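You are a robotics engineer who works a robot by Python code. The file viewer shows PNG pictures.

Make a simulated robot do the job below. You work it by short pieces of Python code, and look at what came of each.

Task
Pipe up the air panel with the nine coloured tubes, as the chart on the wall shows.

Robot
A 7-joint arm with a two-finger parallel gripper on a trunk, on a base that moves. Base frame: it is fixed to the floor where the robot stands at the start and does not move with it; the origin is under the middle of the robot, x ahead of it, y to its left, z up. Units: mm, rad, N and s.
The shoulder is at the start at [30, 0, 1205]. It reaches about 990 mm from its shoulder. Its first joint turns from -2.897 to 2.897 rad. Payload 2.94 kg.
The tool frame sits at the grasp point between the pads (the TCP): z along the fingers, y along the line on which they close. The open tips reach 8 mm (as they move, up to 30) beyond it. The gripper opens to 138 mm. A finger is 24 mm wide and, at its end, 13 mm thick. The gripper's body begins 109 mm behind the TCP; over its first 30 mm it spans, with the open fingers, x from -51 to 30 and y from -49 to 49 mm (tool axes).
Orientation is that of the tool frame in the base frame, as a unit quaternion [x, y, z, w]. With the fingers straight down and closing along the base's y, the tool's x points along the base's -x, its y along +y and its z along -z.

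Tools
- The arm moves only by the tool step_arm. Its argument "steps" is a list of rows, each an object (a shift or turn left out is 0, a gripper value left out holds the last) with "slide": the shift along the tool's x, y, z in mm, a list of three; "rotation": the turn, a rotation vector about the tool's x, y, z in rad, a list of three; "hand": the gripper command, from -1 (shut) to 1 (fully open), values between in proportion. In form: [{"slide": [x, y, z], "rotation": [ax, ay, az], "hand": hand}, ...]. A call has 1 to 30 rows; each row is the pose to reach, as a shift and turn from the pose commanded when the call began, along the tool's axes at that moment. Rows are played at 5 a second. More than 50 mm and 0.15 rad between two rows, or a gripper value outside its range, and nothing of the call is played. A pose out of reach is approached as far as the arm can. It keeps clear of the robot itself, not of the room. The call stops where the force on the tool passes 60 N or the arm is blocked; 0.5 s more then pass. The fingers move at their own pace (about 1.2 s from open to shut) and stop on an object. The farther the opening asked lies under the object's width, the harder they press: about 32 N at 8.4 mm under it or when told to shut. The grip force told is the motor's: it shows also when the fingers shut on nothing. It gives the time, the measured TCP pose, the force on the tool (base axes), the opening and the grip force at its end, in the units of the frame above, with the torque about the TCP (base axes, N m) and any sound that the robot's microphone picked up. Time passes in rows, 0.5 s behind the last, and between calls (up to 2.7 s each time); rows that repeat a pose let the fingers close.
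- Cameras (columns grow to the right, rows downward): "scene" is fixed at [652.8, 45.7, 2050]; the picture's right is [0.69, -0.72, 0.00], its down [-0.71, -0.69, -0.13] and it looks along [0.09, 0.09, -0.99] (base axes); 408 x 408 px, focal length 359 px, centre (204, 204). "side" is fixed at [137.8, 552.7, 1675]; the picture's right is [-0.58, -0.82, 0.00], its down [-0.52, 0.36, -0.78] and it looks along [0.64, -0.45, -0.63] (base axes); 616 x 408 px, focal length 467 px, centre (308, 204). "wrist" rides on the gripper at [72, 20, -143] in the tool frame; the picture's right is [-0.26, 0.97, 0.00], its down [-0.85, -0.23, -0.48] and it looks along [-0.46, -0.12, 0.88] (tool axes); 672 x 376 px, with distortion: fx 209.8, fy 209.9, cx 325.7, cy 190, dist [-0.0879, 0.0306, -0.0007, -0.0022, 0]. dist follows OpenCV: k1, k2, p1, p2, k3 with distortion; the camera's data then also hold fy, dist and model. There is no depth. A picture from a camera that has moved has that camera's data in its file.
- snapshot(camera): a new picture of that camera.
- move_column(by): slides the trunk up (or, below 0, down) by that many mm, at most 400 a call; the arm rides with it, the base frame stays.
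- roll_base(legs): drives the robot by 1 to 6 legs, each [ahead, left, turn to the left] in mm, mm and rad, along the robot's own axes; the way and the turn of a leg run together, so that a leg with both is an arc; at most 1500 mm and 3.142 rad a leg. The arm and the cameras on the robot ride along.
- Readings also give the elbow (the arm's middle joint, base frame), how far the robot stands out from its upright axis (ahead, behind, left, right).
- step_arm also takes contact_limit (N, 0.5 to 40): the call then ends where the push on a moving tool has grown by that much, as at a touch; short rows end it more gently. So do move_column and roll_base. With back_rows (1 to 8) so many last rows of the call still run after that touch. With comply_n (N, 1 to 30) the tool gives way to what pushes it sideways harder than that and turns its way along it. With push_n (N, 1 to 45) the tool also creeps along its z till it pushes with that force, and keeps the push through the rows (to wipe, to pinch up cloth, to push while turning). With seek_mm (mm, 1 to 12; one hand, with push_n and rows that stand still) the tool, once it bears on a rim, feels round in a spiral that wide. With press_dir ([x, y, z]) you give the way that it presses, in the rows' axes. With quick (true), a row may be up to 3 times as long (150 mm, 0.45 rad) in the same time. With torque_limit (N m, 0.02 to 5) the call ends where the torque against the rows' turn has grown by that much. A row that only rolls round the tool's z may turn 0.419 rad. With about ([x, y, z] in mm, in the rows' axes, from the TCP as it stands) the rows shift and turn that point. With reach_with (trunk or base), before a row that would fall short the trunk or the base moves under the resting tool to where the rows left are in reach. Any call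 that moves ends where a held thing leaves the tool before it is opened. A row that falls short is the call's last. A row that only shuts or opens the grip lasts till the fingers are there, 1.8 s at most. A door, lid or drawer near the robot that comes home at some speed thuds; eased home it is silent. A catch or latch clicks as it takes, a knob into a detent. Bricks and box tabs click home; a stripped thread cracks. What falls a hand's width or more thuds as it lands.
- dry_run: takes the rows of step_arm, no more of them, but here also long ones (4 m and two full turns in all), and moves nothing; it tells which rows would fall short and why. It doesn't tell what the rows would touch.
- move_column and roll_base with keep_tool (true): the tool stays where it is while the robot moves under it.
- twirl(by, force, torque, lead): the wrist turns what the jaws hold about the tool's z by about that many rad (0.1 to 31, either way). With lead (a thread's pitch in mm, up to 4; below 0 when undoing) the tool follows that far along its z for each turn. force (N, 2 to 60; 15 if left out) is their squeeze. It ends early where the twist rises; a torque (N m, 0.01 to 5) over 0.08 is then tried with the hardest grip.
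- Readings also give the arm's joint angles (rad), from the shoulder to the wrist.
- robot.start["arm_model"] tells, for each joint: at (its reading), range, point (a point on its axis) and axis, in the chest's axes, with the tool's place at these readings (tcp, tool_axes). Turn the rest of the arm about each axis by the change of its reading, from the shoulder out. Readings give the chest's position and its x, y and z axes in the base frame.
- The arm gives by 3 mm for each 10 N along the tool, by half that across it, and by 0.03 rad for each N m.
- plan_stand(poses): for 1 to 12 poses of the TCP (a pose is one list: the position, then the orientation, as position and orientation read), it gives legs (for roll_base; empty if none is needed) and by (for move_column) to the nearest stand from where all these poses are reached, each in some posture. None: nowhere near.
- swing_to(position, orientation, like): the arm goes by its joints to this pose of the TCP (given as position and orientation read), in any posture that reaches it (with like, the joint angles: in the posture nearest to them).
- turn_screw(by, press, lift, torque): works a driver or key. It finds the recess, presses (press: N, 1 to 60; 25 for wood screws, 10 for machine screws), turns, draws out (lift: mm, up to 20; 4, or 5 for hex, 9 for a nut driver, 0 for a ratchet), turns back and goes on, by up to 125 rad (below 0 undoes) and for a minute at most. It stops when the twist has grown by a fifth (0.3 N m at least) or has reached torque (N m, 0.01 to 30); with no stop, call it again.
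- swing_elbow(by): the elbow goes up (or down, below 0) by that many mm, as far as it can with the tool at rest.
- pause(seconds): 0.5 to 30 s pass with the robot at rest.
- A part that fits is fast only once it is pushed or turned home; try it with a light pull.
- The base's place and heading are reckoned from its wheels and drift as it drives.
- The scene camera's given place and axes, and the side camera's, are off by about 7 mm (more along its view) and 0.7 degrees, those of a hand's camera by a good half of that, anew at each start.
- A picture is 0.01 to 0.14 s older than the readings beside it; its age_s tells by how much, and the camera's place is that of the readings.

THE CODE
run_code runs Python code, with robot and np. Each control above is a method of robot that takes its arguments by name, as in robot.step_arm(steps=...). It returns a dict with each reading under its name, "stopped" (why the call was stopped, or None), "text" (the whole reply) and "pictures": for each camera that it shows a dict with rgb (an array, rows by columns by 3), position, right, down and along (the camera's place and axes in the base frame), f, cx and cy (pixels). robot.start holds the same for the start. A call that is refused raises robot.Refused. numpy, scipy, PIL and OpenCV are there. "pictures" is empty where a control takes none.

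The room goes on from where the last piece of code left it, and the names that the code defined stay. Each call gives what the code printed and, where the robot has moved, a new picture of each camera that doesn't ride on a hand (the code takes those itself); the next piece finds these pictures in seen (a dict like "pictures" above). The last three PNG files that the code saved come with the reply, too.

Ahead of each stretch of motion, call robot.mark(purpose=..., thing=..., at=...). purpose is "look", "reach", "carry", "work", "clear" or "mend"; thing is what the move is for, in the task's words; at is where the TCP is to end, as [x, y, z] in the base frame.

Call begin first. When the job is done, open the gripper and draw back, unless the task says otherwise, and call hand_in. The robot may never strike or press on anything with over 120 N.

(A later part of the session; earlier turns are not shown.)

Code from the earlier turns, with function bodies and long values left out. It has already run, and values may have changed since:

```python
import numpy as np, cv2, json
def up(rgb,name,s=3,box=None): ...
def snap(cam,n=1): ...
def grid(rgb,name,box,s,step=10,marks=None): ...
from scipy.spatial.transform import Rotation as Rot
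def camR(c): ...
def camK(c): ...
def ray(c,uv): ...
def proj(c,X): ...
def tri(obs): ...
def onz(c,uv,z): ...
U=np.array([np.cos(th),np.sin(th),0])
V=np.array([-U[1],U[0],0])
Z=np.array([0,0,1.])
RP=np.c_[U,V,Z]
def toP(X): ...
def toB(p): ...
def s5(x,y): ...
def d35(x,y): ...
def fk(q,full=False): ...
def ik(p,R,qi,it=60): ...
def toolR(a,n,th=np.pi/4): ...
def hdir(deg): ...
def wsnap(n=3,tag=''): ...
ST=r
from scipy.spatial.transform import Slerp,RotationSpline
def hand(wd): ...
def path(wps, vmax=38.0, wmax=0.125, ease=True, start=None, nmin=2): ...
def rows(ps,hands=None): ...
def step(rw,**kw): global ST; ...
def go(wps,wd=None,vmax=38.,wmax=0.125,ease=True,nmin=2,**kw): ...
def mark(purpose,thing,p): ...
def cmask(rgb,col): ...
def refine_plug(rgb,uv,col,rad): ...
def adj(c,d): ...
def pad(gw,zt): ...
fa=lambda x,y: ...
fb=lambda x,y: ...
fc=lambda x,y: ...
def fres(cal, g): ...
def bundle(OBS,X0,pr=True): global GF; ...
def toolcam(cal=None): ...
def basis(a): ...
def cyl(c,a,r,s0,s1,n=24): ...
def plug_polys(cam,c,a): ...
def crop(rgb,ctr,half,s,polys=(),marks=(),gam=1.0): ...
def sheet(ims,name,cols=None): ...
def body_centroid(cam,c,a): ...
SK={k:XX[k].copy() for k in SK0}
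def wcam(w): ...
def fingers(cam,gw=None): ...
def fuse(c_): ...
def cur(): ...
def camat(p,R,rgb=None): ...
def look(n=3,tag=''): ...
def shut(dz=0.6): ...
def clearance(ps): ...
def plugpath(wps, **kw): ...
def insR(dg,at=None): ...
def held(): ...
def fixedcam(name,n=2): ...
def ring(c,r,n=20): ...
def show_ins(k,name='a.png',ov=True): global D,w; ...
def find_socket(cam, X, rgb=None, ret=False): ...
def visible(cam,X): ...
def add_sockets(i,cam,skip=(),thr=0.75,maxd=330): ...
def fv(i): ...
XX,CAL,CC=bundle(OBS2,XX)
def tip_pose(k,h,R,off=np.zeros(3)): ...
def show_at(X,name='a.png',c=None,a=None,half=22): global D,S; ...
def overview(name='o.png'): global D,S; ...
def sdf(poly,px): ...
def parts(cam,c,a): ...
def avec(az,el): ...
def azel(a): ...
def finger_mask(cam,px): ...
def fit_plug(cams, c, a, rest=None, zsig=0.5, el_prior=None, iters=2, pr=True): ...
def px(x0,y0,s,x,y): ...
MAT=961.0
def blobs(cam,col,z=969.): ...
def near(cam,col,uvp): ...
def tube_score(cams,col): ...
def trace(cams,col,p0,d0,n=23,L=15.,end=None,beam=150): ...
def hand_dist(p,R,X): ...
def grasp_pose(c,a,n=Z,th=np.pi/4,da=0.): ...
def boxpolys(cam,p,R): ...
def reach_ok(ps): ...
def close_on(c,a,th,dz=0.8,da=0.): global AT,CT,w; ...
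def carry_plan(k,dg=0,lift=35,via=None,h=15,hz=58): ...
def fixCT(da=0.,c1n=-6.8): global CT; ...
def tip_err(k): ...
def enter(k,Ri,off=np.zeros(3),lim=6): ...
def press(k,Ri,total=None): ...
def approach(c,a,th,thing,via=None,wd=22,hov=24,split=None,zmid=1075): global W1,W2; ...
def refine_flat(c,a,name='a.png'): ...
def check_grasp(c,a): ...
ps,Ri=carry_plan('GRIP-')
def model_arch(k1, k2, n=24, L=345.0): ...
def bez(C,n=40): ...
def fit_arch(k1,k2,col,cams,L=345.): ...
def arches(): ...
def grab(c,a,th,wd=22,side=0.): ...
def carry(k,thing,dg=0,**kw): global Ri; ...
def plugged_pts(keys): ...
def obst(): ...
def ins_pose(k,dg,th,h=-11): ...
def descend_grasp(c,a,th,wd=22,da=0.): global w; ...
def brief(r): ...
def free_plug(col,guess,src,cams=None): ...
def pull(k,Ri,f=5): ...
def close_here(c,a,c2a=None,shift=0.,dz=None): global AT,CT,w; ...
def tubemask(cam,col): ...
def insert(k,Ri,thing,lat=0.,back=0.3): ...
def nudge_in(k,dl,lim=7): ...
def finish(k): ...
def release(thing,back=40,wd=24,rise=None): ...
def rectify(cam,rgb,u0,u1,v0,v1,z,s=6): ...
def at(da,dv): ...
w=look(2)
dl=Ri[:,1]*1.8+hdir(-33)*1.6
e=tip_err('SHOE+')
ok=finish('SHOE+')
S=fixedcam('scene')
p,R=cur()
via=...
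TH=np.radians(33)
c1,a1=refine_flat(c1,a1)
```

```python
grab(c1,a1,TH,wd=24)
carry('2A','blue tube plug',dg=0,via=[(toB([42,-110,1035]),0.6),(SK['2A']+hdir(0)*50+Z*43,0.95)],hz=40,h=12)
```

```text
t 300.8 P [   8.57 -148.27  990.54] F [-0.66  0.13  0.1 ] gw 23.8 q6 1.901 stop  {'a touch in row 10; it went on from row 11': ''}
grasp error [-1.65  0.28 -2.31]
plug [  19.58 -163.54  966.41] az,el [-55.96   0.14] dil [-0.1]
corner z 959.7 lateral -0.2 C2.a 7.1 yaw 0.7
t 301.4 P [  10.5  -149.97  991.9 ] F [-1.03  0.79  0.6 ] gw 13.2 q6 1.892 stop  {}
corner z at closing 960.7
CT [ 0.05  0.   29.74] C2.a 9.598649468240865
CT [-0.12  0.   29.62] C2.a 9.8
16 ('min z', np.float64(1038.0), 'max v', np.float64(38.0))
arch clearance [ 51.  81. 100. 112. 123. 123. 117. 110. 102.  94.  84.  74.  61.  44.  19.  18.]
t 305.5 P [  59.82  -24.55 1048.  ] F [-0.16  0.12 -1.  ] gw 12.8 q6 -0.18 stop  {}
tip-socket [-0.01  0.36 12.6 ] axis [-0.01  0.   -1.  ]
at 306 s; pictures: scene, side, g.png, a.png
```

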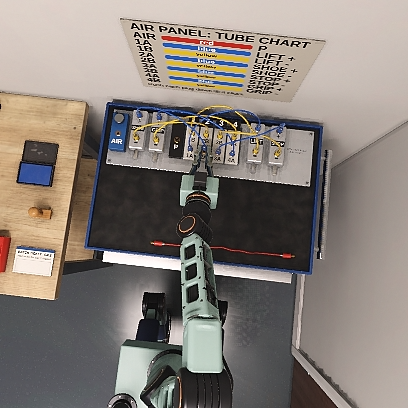

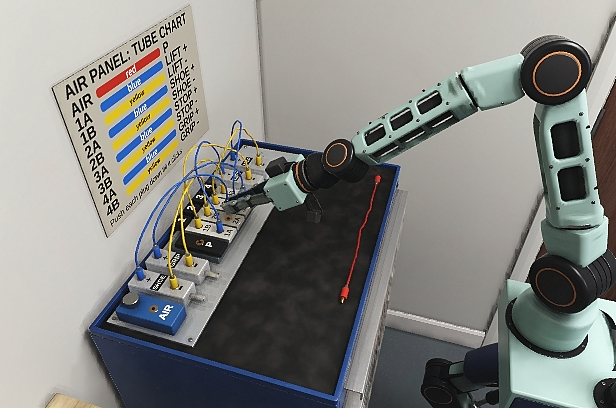

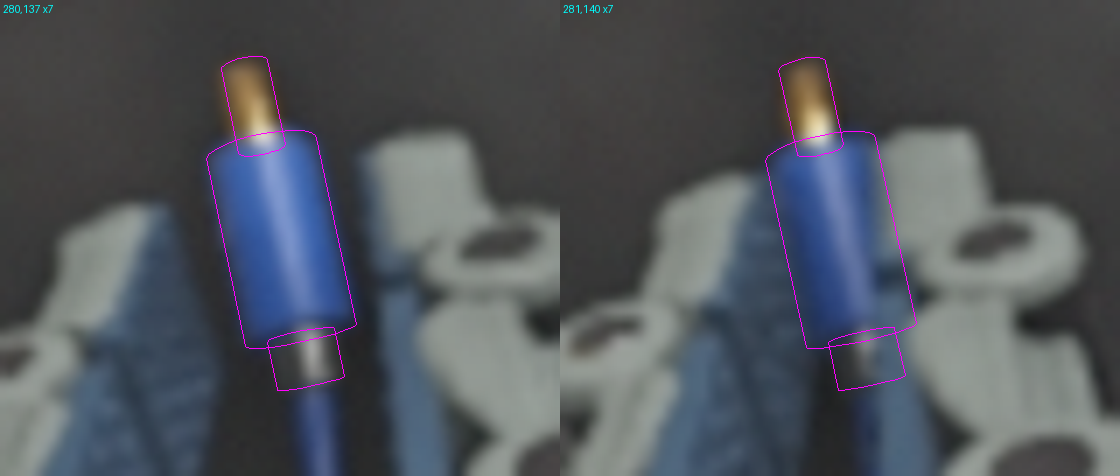

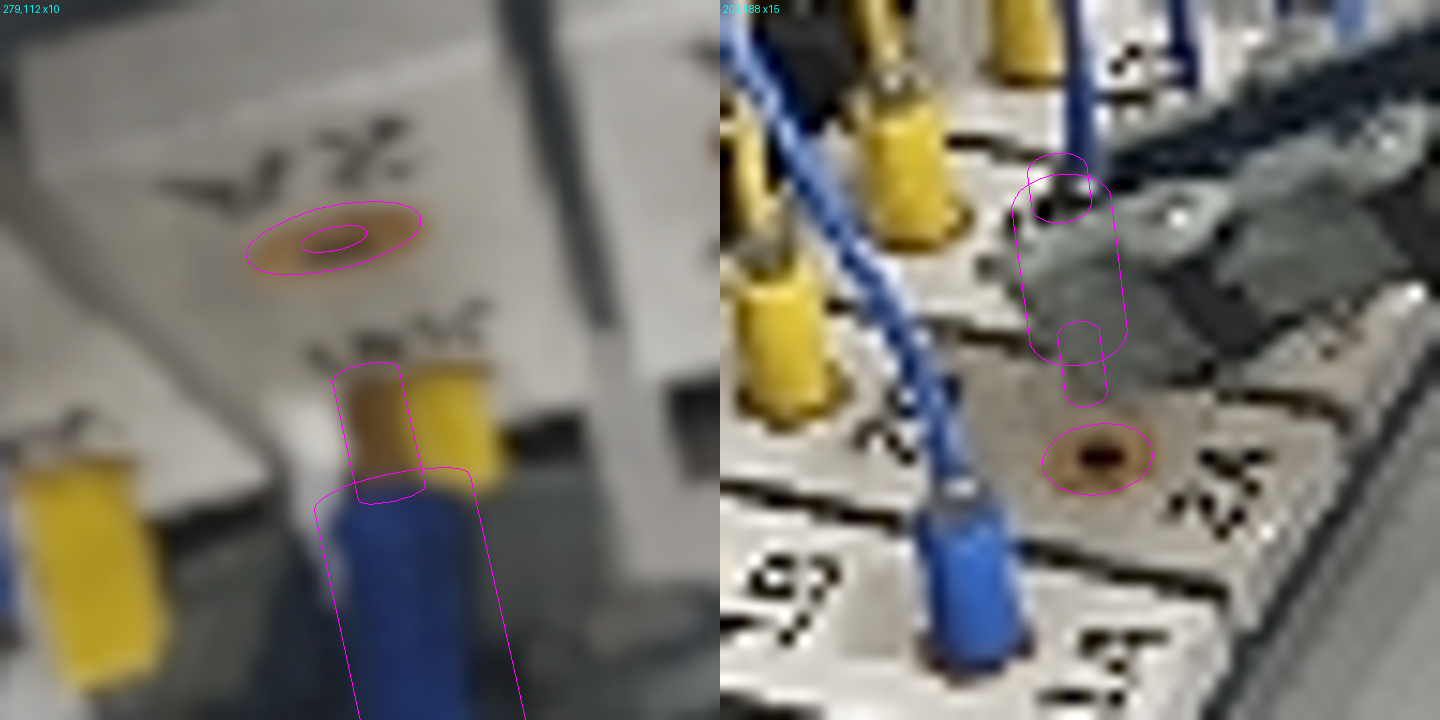

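```python
ok=insert('2A',Ri,'blue tube plug',lat=0.2,back=0.0);print(ok)
if not ok: show_ins('2A',ov=False)
overview()
```

```text
t 308.0 P [  60.75  -24.77 1035.61] F [-0.51 -1.    2.1 ] gw 12.8 q6 -0.218 stop stopped in row 8: the force on the tool changed by as much a {}
tip [1.54 0.07 0.34]
NOT IN
False
tip-socket [1.54 0.07 0.34] axis [ 0.01  0.   -1.  ]
at 308 s; pictures: scene, side, a.png, o.png
```

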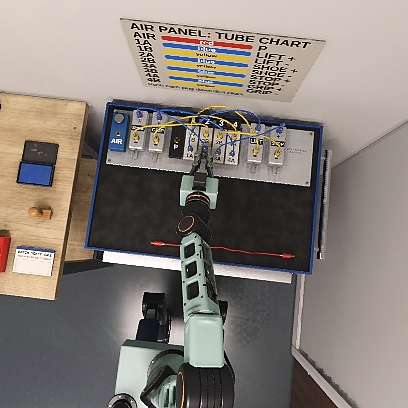

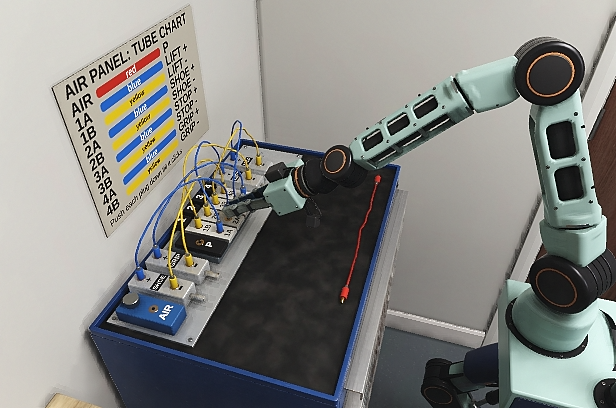

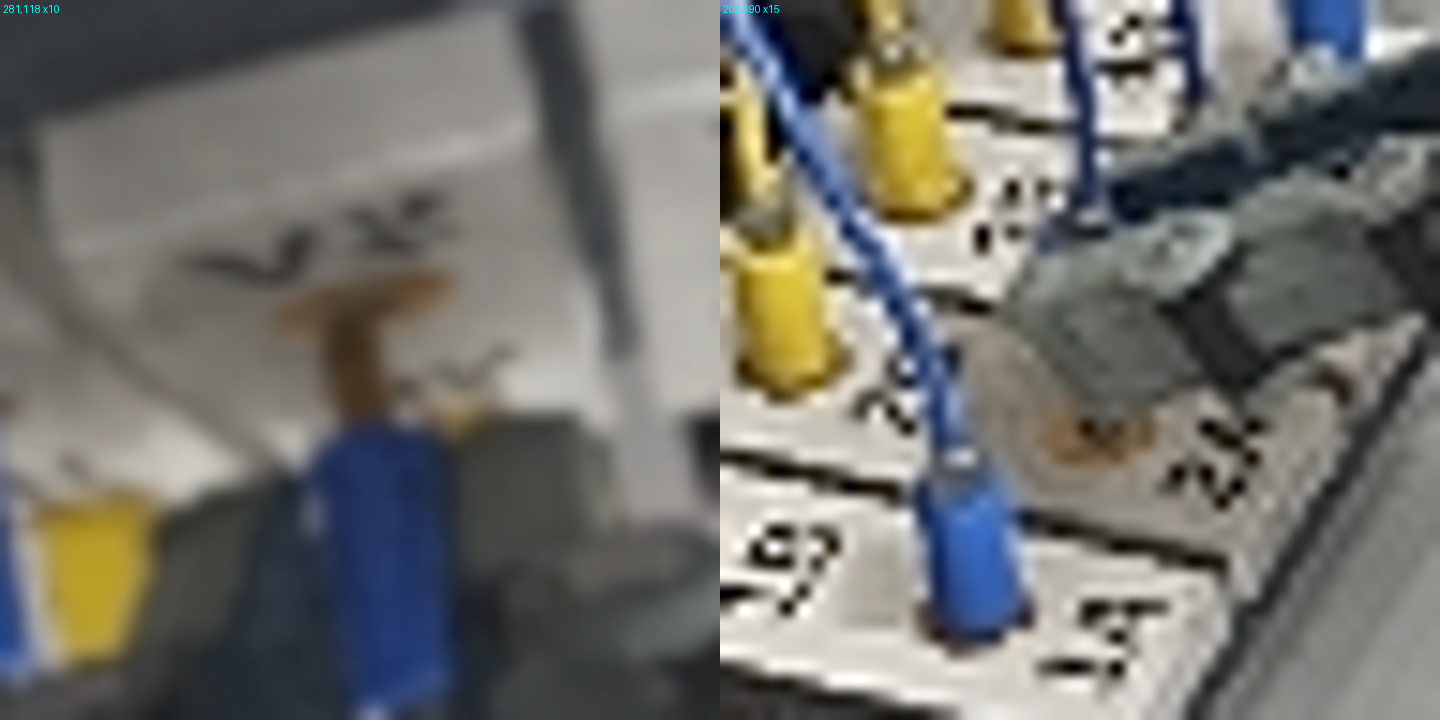

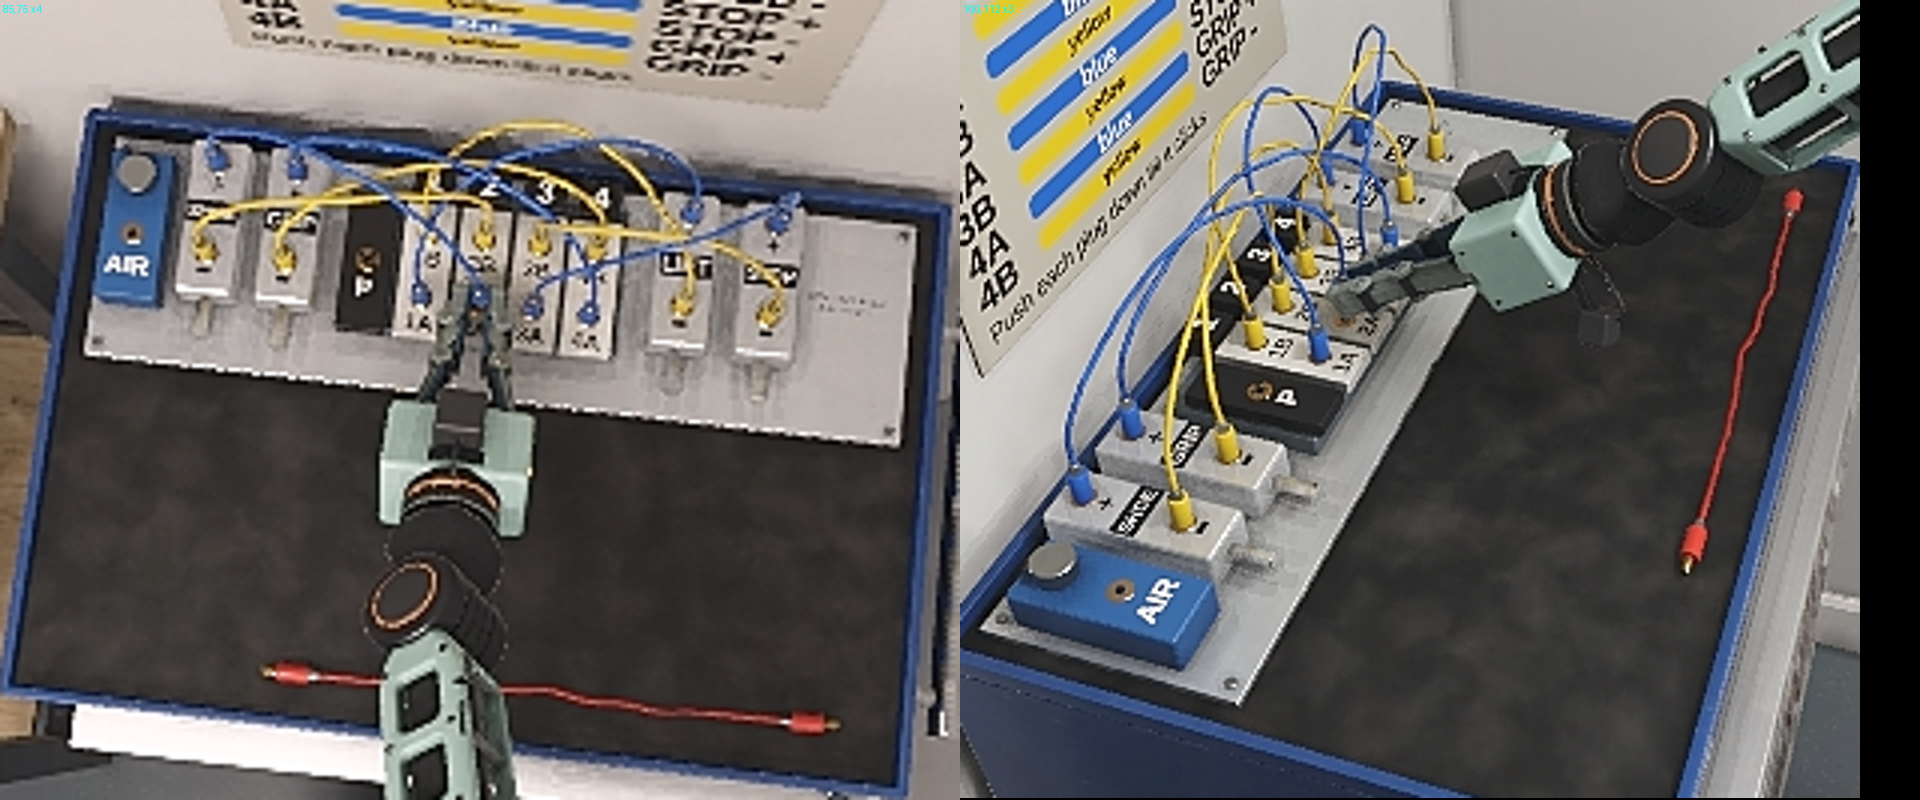

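```python
p,R=cur();dl=-U*1.9-V*1.2
mark('mend','blue tube plug into 2A',p+dl-Z*12)
step(rows([(p+dl*.5+Z*1.2,R),(p+dl+Z*0.8,R),(p+dl-Z*1,R),(p+dl-Z*3,R),(p+dl-Z*5,R),(p+dl-Z*7,R)]),contact_limit=6)
e=tip_err('2A');print(e)
if e[2]<-2.4:
    mark('work','blue tube plug into 2A',tip_pose('2A',-11,Ri)[0]);ok=finish('2A');print(ok)
show_ins('2A',ov=False)
```

```text
t 310.1 P [  58.31  -27.   1029.93] F [ 0.62 -1.99  0.3 ] gw 12.8 q6 -0.23 stop stopped in row 6: the force on the tool changed by as much a {}
[-0.82 -2.35 -5.46]
t 312.0 P [  58.43  -27.66 1023.64] F [-0.2   2.54 20.7 ] gw 12.8 q6 -0.319 stop  {'heard': 'snap'}
tip [ -0.48  -1.67 -10.87] heard snap
t 313.2 P [  58.75  -25.18 1026.21] F [  0.51  -0.64 -11.7 ] gw 12.8 q6 -0.215 stop  {}
tip [-0.38 -1.06 -9.51]
True
tip-socket [-0.38 -1.06 -9.51] axis [ 0.01 -0.02 -1.  ]
at 313 s; pictures: scene, side, a.png
```

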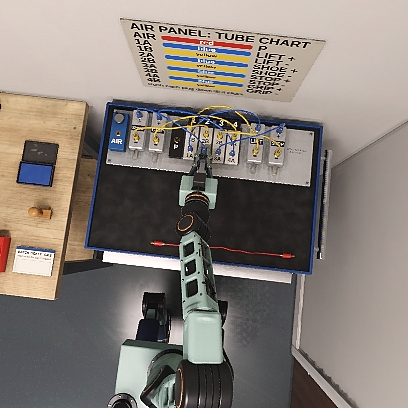

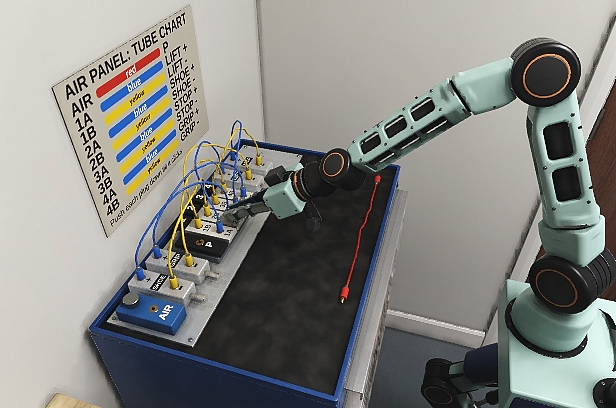

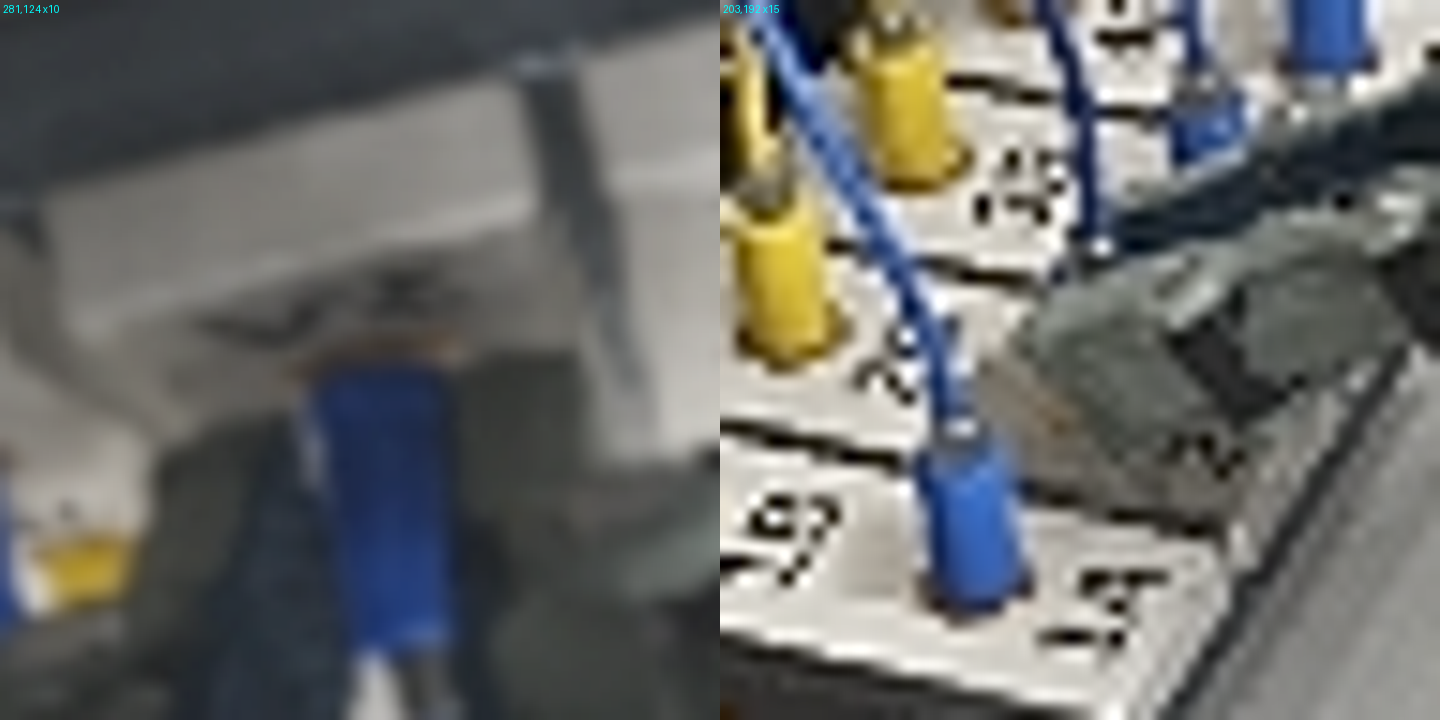

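```python
p,R=cur()
r=step(rows([(p-Z*h-V*h*0.1,R) for h in(5,10,14,17,19,20)]))
print(tip_err('2A'))
show_ins('2A','a.png',ov=False)
```

```text
t 314.5 P [  59.1   -27.05 1023.27] F [ 1.74  0.3  17.5 ] gw 12.8 q6 -0.316 stop  {}
[  0.26  -1.12 -11.27]
tip-socket [  0.26  -1.12 -11.27] axis [ 0.01  0.03 -1.  ]
at 315 s; pictures: scene, side, a.png
```

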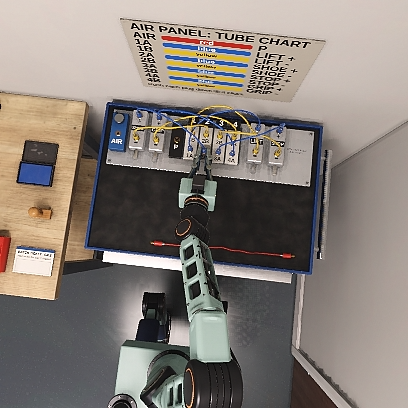

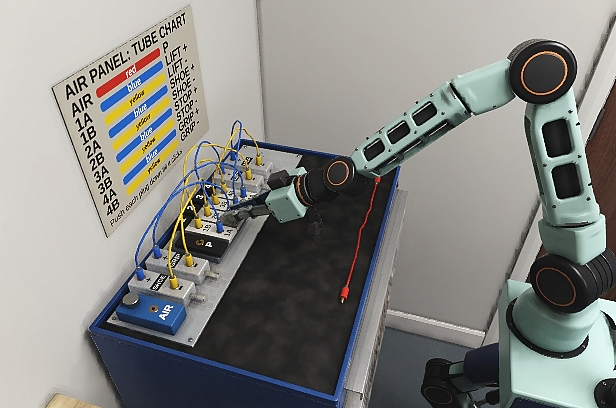

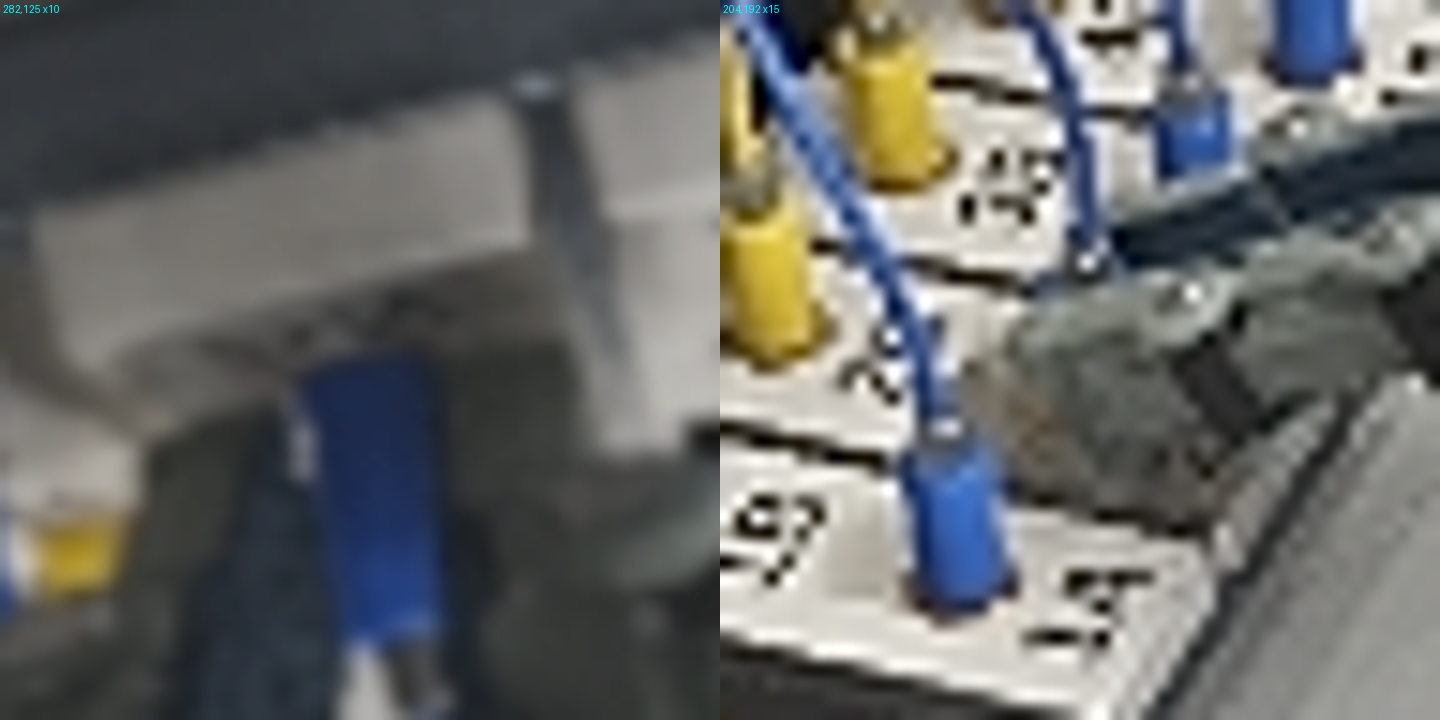

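```python
p,R=cur()
r=step(rows([(p+Z*h+V*h*0.08,R) for h in(5,10,13.5,15.5)]))
print(tip_err('2A'))
show_ins('2A','a.png',ov=False)
```

```text
t 315.5 P [  59.1   -25.88 1023.3 ] F [ 0.92  1.69 -1.2 ] gw 12.8 q6 -0.251 stop  {}
[ -0.11  -1.1  -12.  ]
tip-socket [ -0.11  -1.1  -12.  ] axis [ 0.01  0.   -1.  ]
at 316 s; pictures: scene, side, a.png
```

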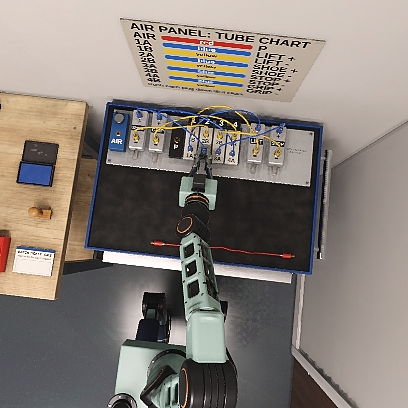

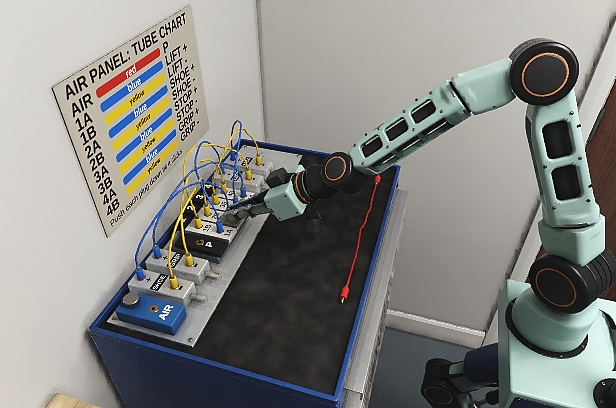

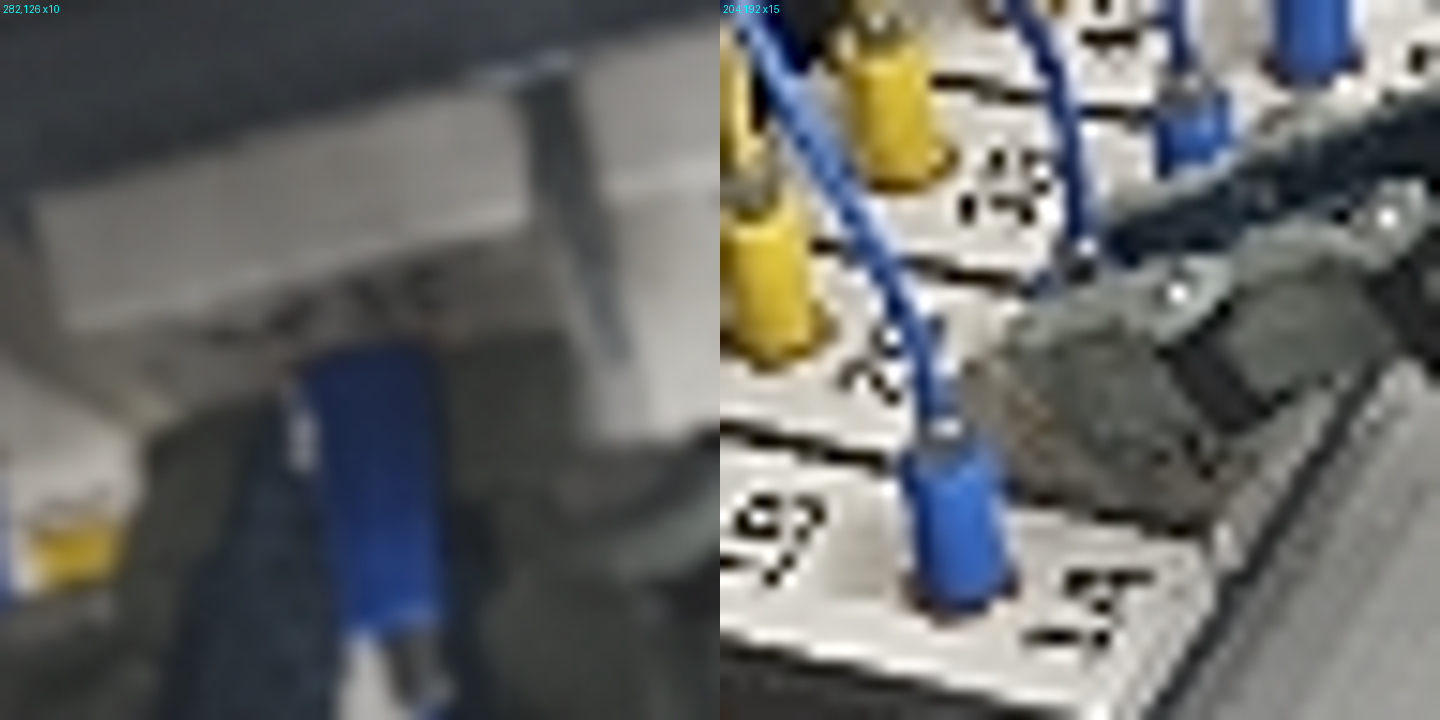

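```python
p,R=cur()
r=step(rows([(p+Z*h+V*h*0.08,R) for h in(2,3.2)]))
e=tip_err('2A');print(e)
show_ins('2A','b.png',ov=False)
assert ST['contact_force'][2]<-3 and e[2]<-10.3
X,d,uv=near(S,'R',[-48,-287]);d=d if d@U<0 else -d
S=fixedcam('scene');D=fixedcam('side')
c1,a1=fit_plug([S,D],X,d,rest=MAT,zsig=.3,el_prior=(0,.05));a1=avec(azel(a1)[0],0)
```

```text
t 316.2 P [  58.98  -25.66 1024.27] F [-0.01  3.28 -7.6 ] gw 12.8 q6 -0.23 stop  {}
[ -0.31  -1.27 -11.29]
tip-socket [ -0.31  -1.27 -11.29] axis [ 0.01 -0.01 -1.  ]
plug [ -47.41 -289.59  968.26] az,el [100.88  -1.44] dil [0.9  1.26]
at 316 s; pictures: scene, side, b.png
```

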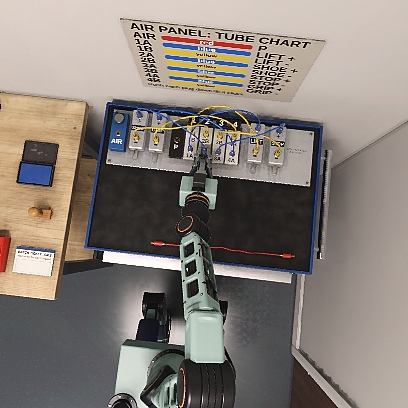

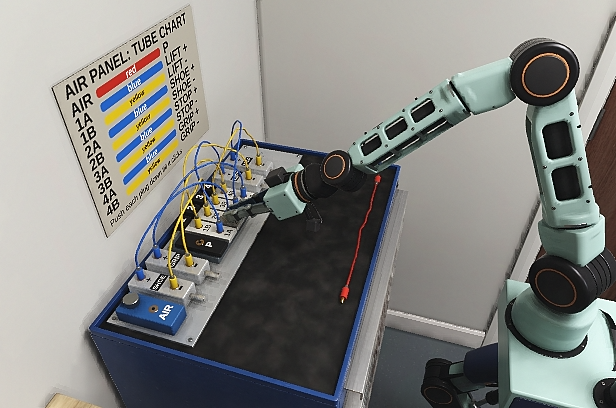

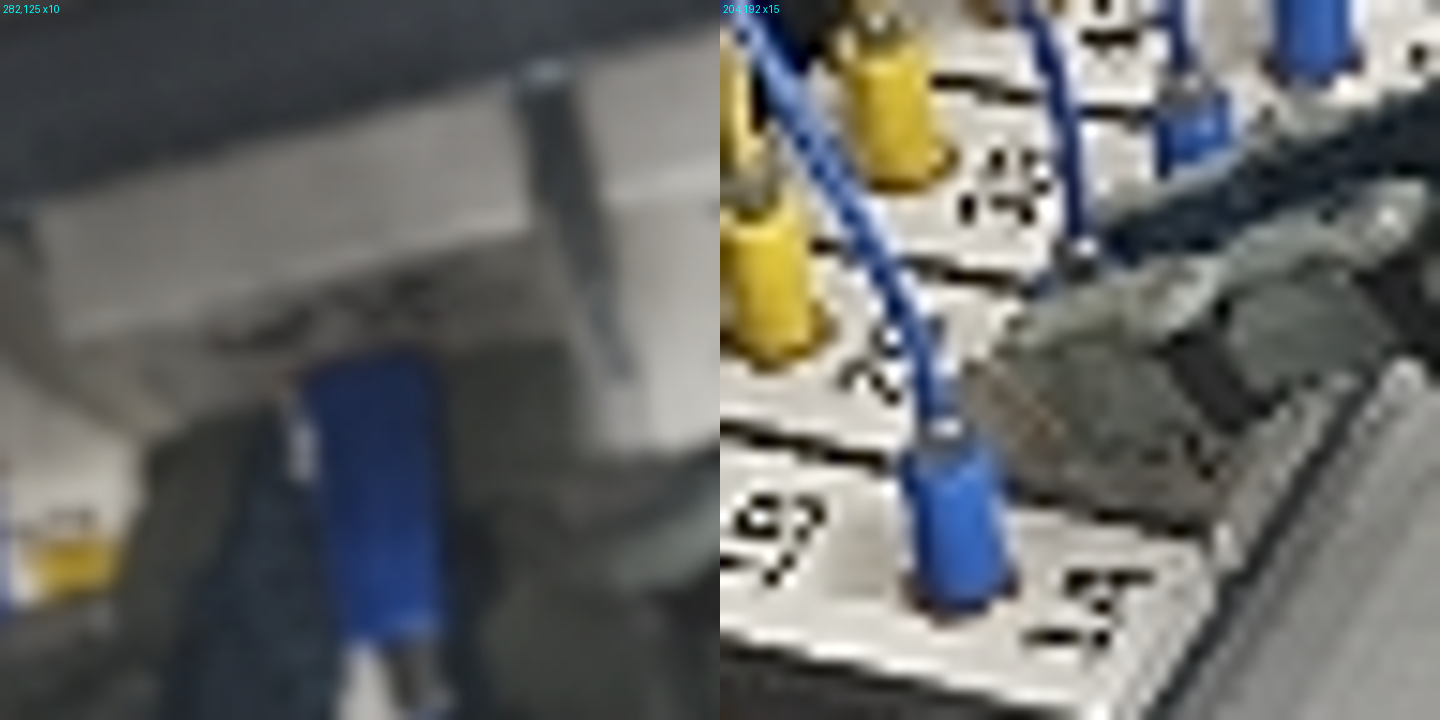

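```python
c1,a1=fit_plug([S,D],XX['RL'],-U,rest=MAT,zsig=.3,el_prior=(0,.05));a1=avec(azel(a1)[0],0)
assert np.linalg.norm(c1-XX['RL'])<4 and a1@U<-0.99
def pull(k,Ri,f=5):
    for it in range(2):
        p,R=cur();F=ST['contact_force'][2];total=(F+4.5)*0.74 if it==0 else 2.2;hd=-Ri[:,2]*[1,1,0];hd/=np.linalg.norm(hd)
        r=step(rows([(p+Z*h-hd*h*0.08,R) for h in total*np.array([.3,.6,.85,1] if it==0 else [.6,1])]));print('tip',tip_err(k))
        if ST['contact_force'][2]<-2.5 or tip_err(k)[2]>-7: break
    return ST['contact_force'][2],tip_err(k)[2]
TH=np.radians(42)
release('blue tube plug in 2A',back=55,wd=21)
Wc=look();up(Wc['rgb'],'w.png',3,(100,20,560,260))
approach(c1,a1,TH,'red tube, left plug',via=[(toB([15,-180,1058]),.5)],wd=21)
c1,a1=refine_flat(c1,a1)
```

```text
plug [ -48.8  -288.08  968.62] az,el [-179.48    7.2 ] dil [ 0.14 -0.13]
t 317.5 P [  56.62  -73.4  1054.28] F [-0.27  0.96 -0.7 ] gw 20.9 q6 -0.175 stop  {}
19 ('min z', np.float64(1052.0), 'max v', np.float64(-147.0))
t 322.6 P [ -29.29 -288.37 1016.79] F [0.48 0.14 0.6 ] gw 20.9 q6 1.312 stop  {}
plug [ -47.89 -288.77  968.01] az,el [-178.01   -0.07] dil [0.16]
shift [ 0.91 -0.69 -0.61]
at 323 s; pictures: scene, side, w.png, a.png
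```

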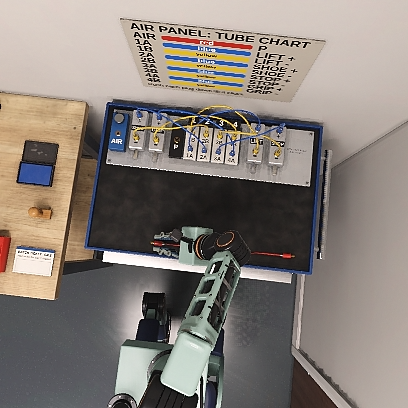

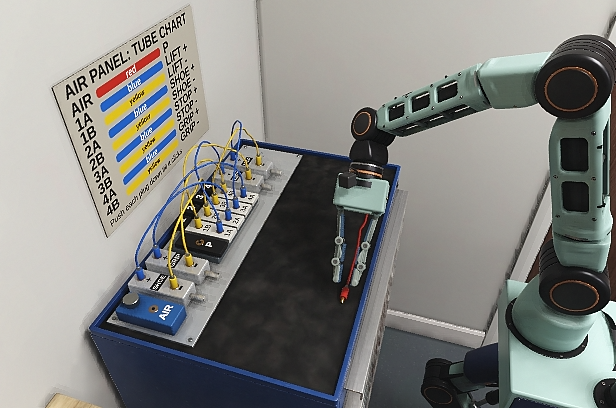

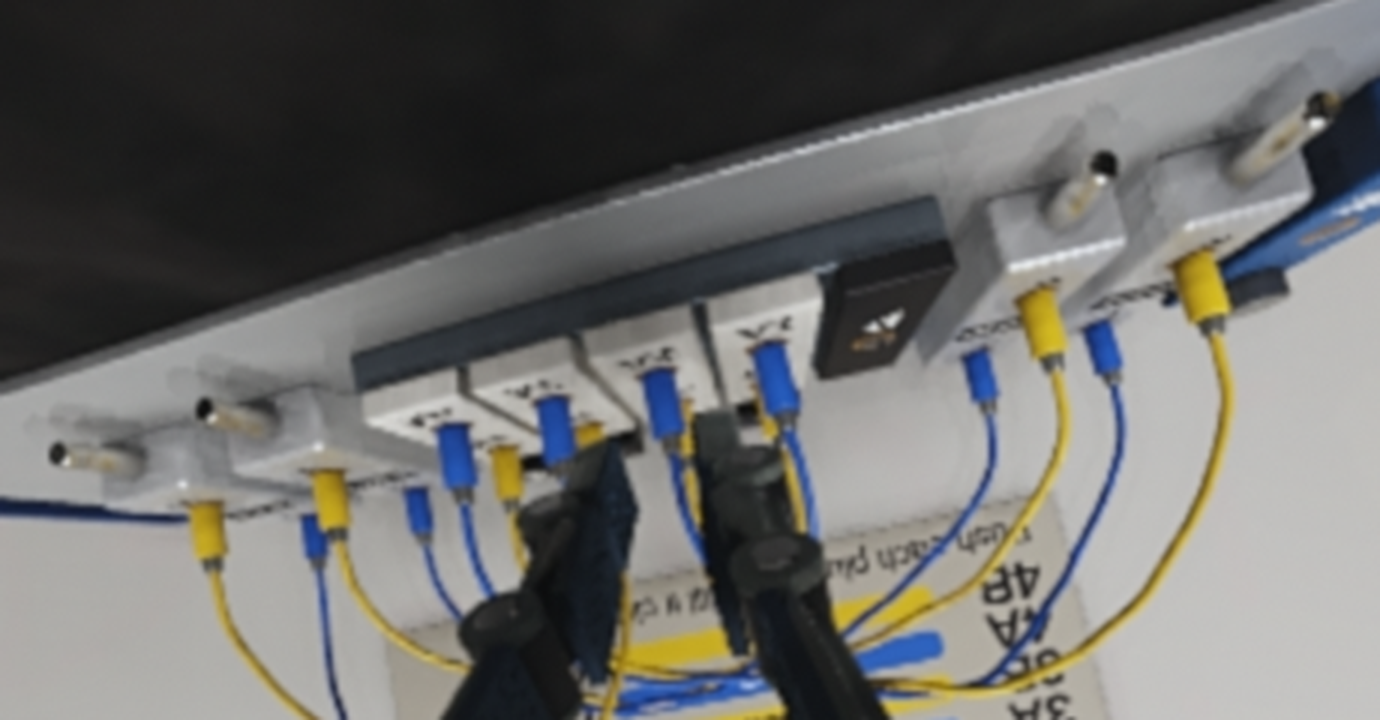

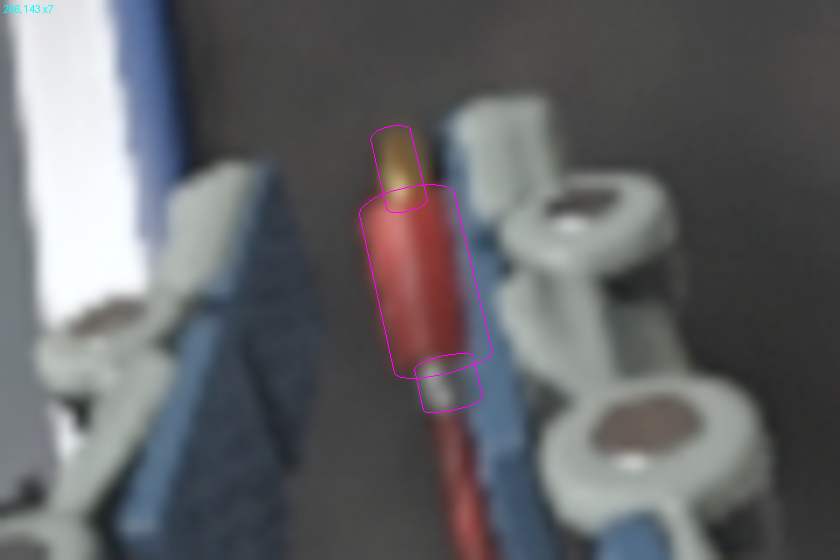

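```python
a1=avec(np.radians(-179),0)
grab(c1,a1,TH,wd=21,side=-0.7)
carry('AIR','red tube plug',dg=-6,via=[(toB([-135,-160,1045]),0.55),(SK['AIR']+hdir(-6)*50+Z*46,0.94)],hz=42,h=12)
Xn,sc=find_socket(w,SK['AIR']);print((Xn-SK['AIR'])@RP,sc)
```

```text
t 325.5 P [ -28.7  -286.37  989.91] F [ 0.14 -0.48 -0.1 ] gw 20.9 q6 1.264 stop  {'a touch in row 10; it went on from row 11': ''}
grasp error [ 0.38  1.37 -1.67]
plug [ -48.57 -290.14  967.09] az,el [-184.29   -0.29] dil [0.03]
corner z 960.4 lateral -3.5 C2.a 8.7 yaw 5.4
t 326.5 P [ -28.21 -286.39  989.82] F [ 0.14  0.02 -0.1 ] gw 13.1 q6 1.265 stop  {'mean force': [-0.05, -0.08, -0.27]}
corner z at closing 960.3
CT [-0.46  0.   30.95] C2.a 7.929397635128763
CT [-1.04  0.   30.43] C2.a 8.71343734878718
18 ('min z', np.float64(1067.0), 'max v', np.float64(-47.0))
arch clearance [239. 246. 245. 242. 238. 223. 205. 186. 165. 148. 133. 121. 110.  94.  73.  52.  35.  31.]
t 330.5 P [-208.87    7.72 1050.6 ] F [-0.74  0.19  0.3 ] gw 13.1 q6 0.552 stop  {}
tip-socket [-2.24  3.25 11.74] axis [-0.  0. -1.]
[-1.5  1.   0. ] 0.9291313290596008
at 330 s; pictures: scene, side, g.png, a.png
```

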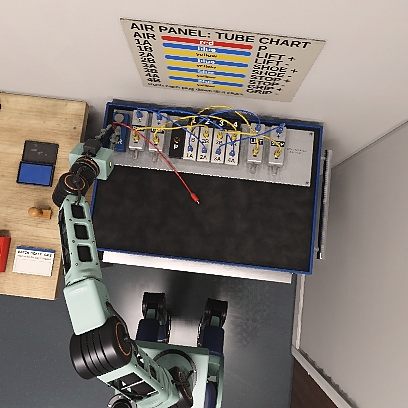

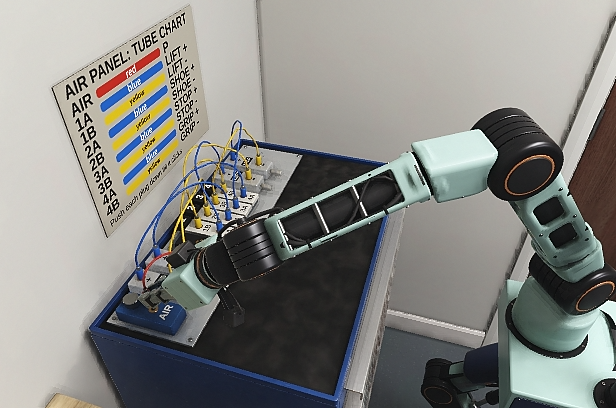

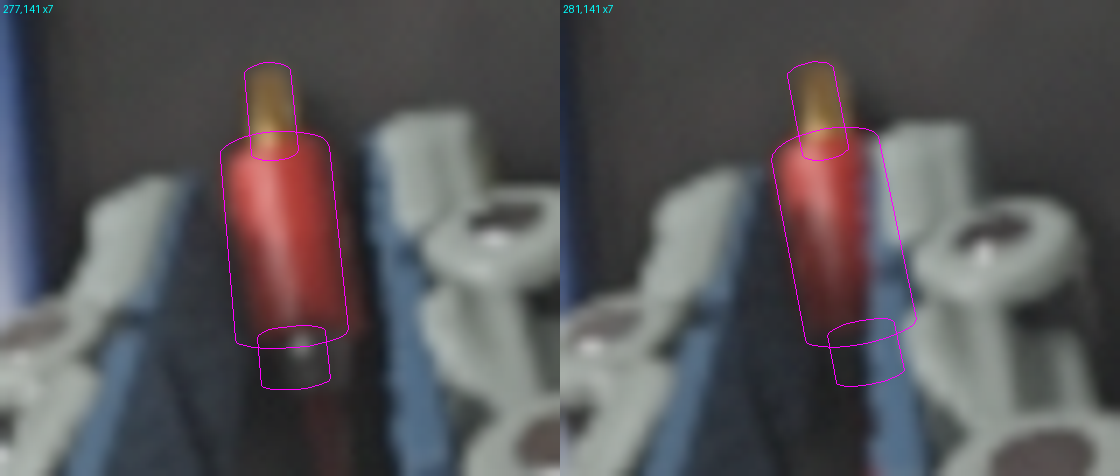

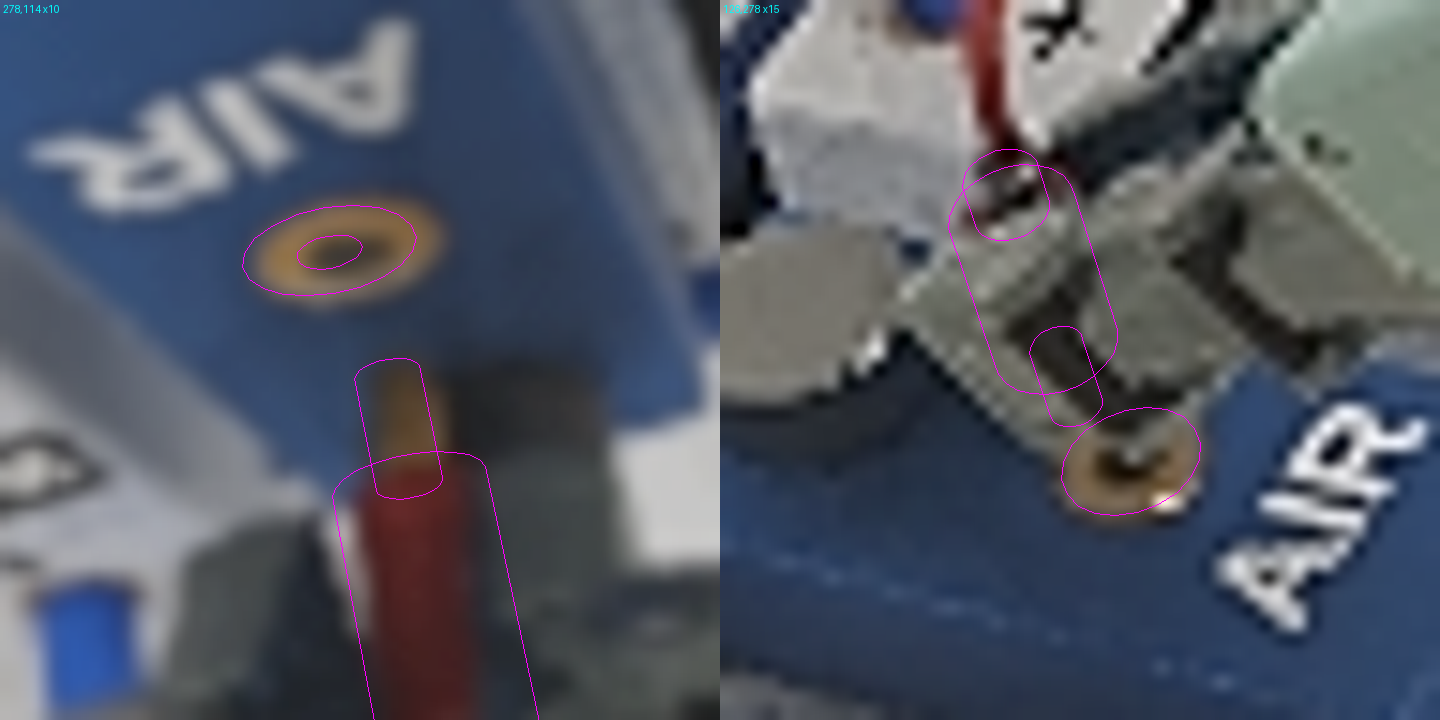

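```python
ok=insert('AIR',Ri,'red tube plug',lat=0.4,back=0.3);print(ok)
show_ins('AIR',ov=False)
overview()
```

```text
t 331.3 P [-206.14    3.97 1044.14] F [ 0.4  0.2 -0.5] gw 13.1 q6 0.539 stop  {}
tip [ 0.68 -0.79  5.14]
t 332.9 P [-205.89    4.35 1035.44] F [-1.69  1.42  4.2 ] gw 13.1 q6 0.489 stop  {}
tip [ 0.22  0.25 -3.24]
t 334.8 P [-206.42    2.72 1026.76] F [-1.19  3.55 22.5 ] gw 13.1 q6 0.442 stop  {'heard': 'snap'}
tip [ -0.44  -0.29 -11.3 ] heard snap
t 336.0 P [-206.82    4.33 1026.89] F [-2.65  2.78 -5.1 ] gw 13.1 q6 0.492 stop  {}
tip [ -0.52  -0.25 -12.05]
True
tip-socket [ -0.52  -0.25 -12.05] axis [-0. -0. -1.]
at 336 s; pictures: scene, side, a.png, o.png
```

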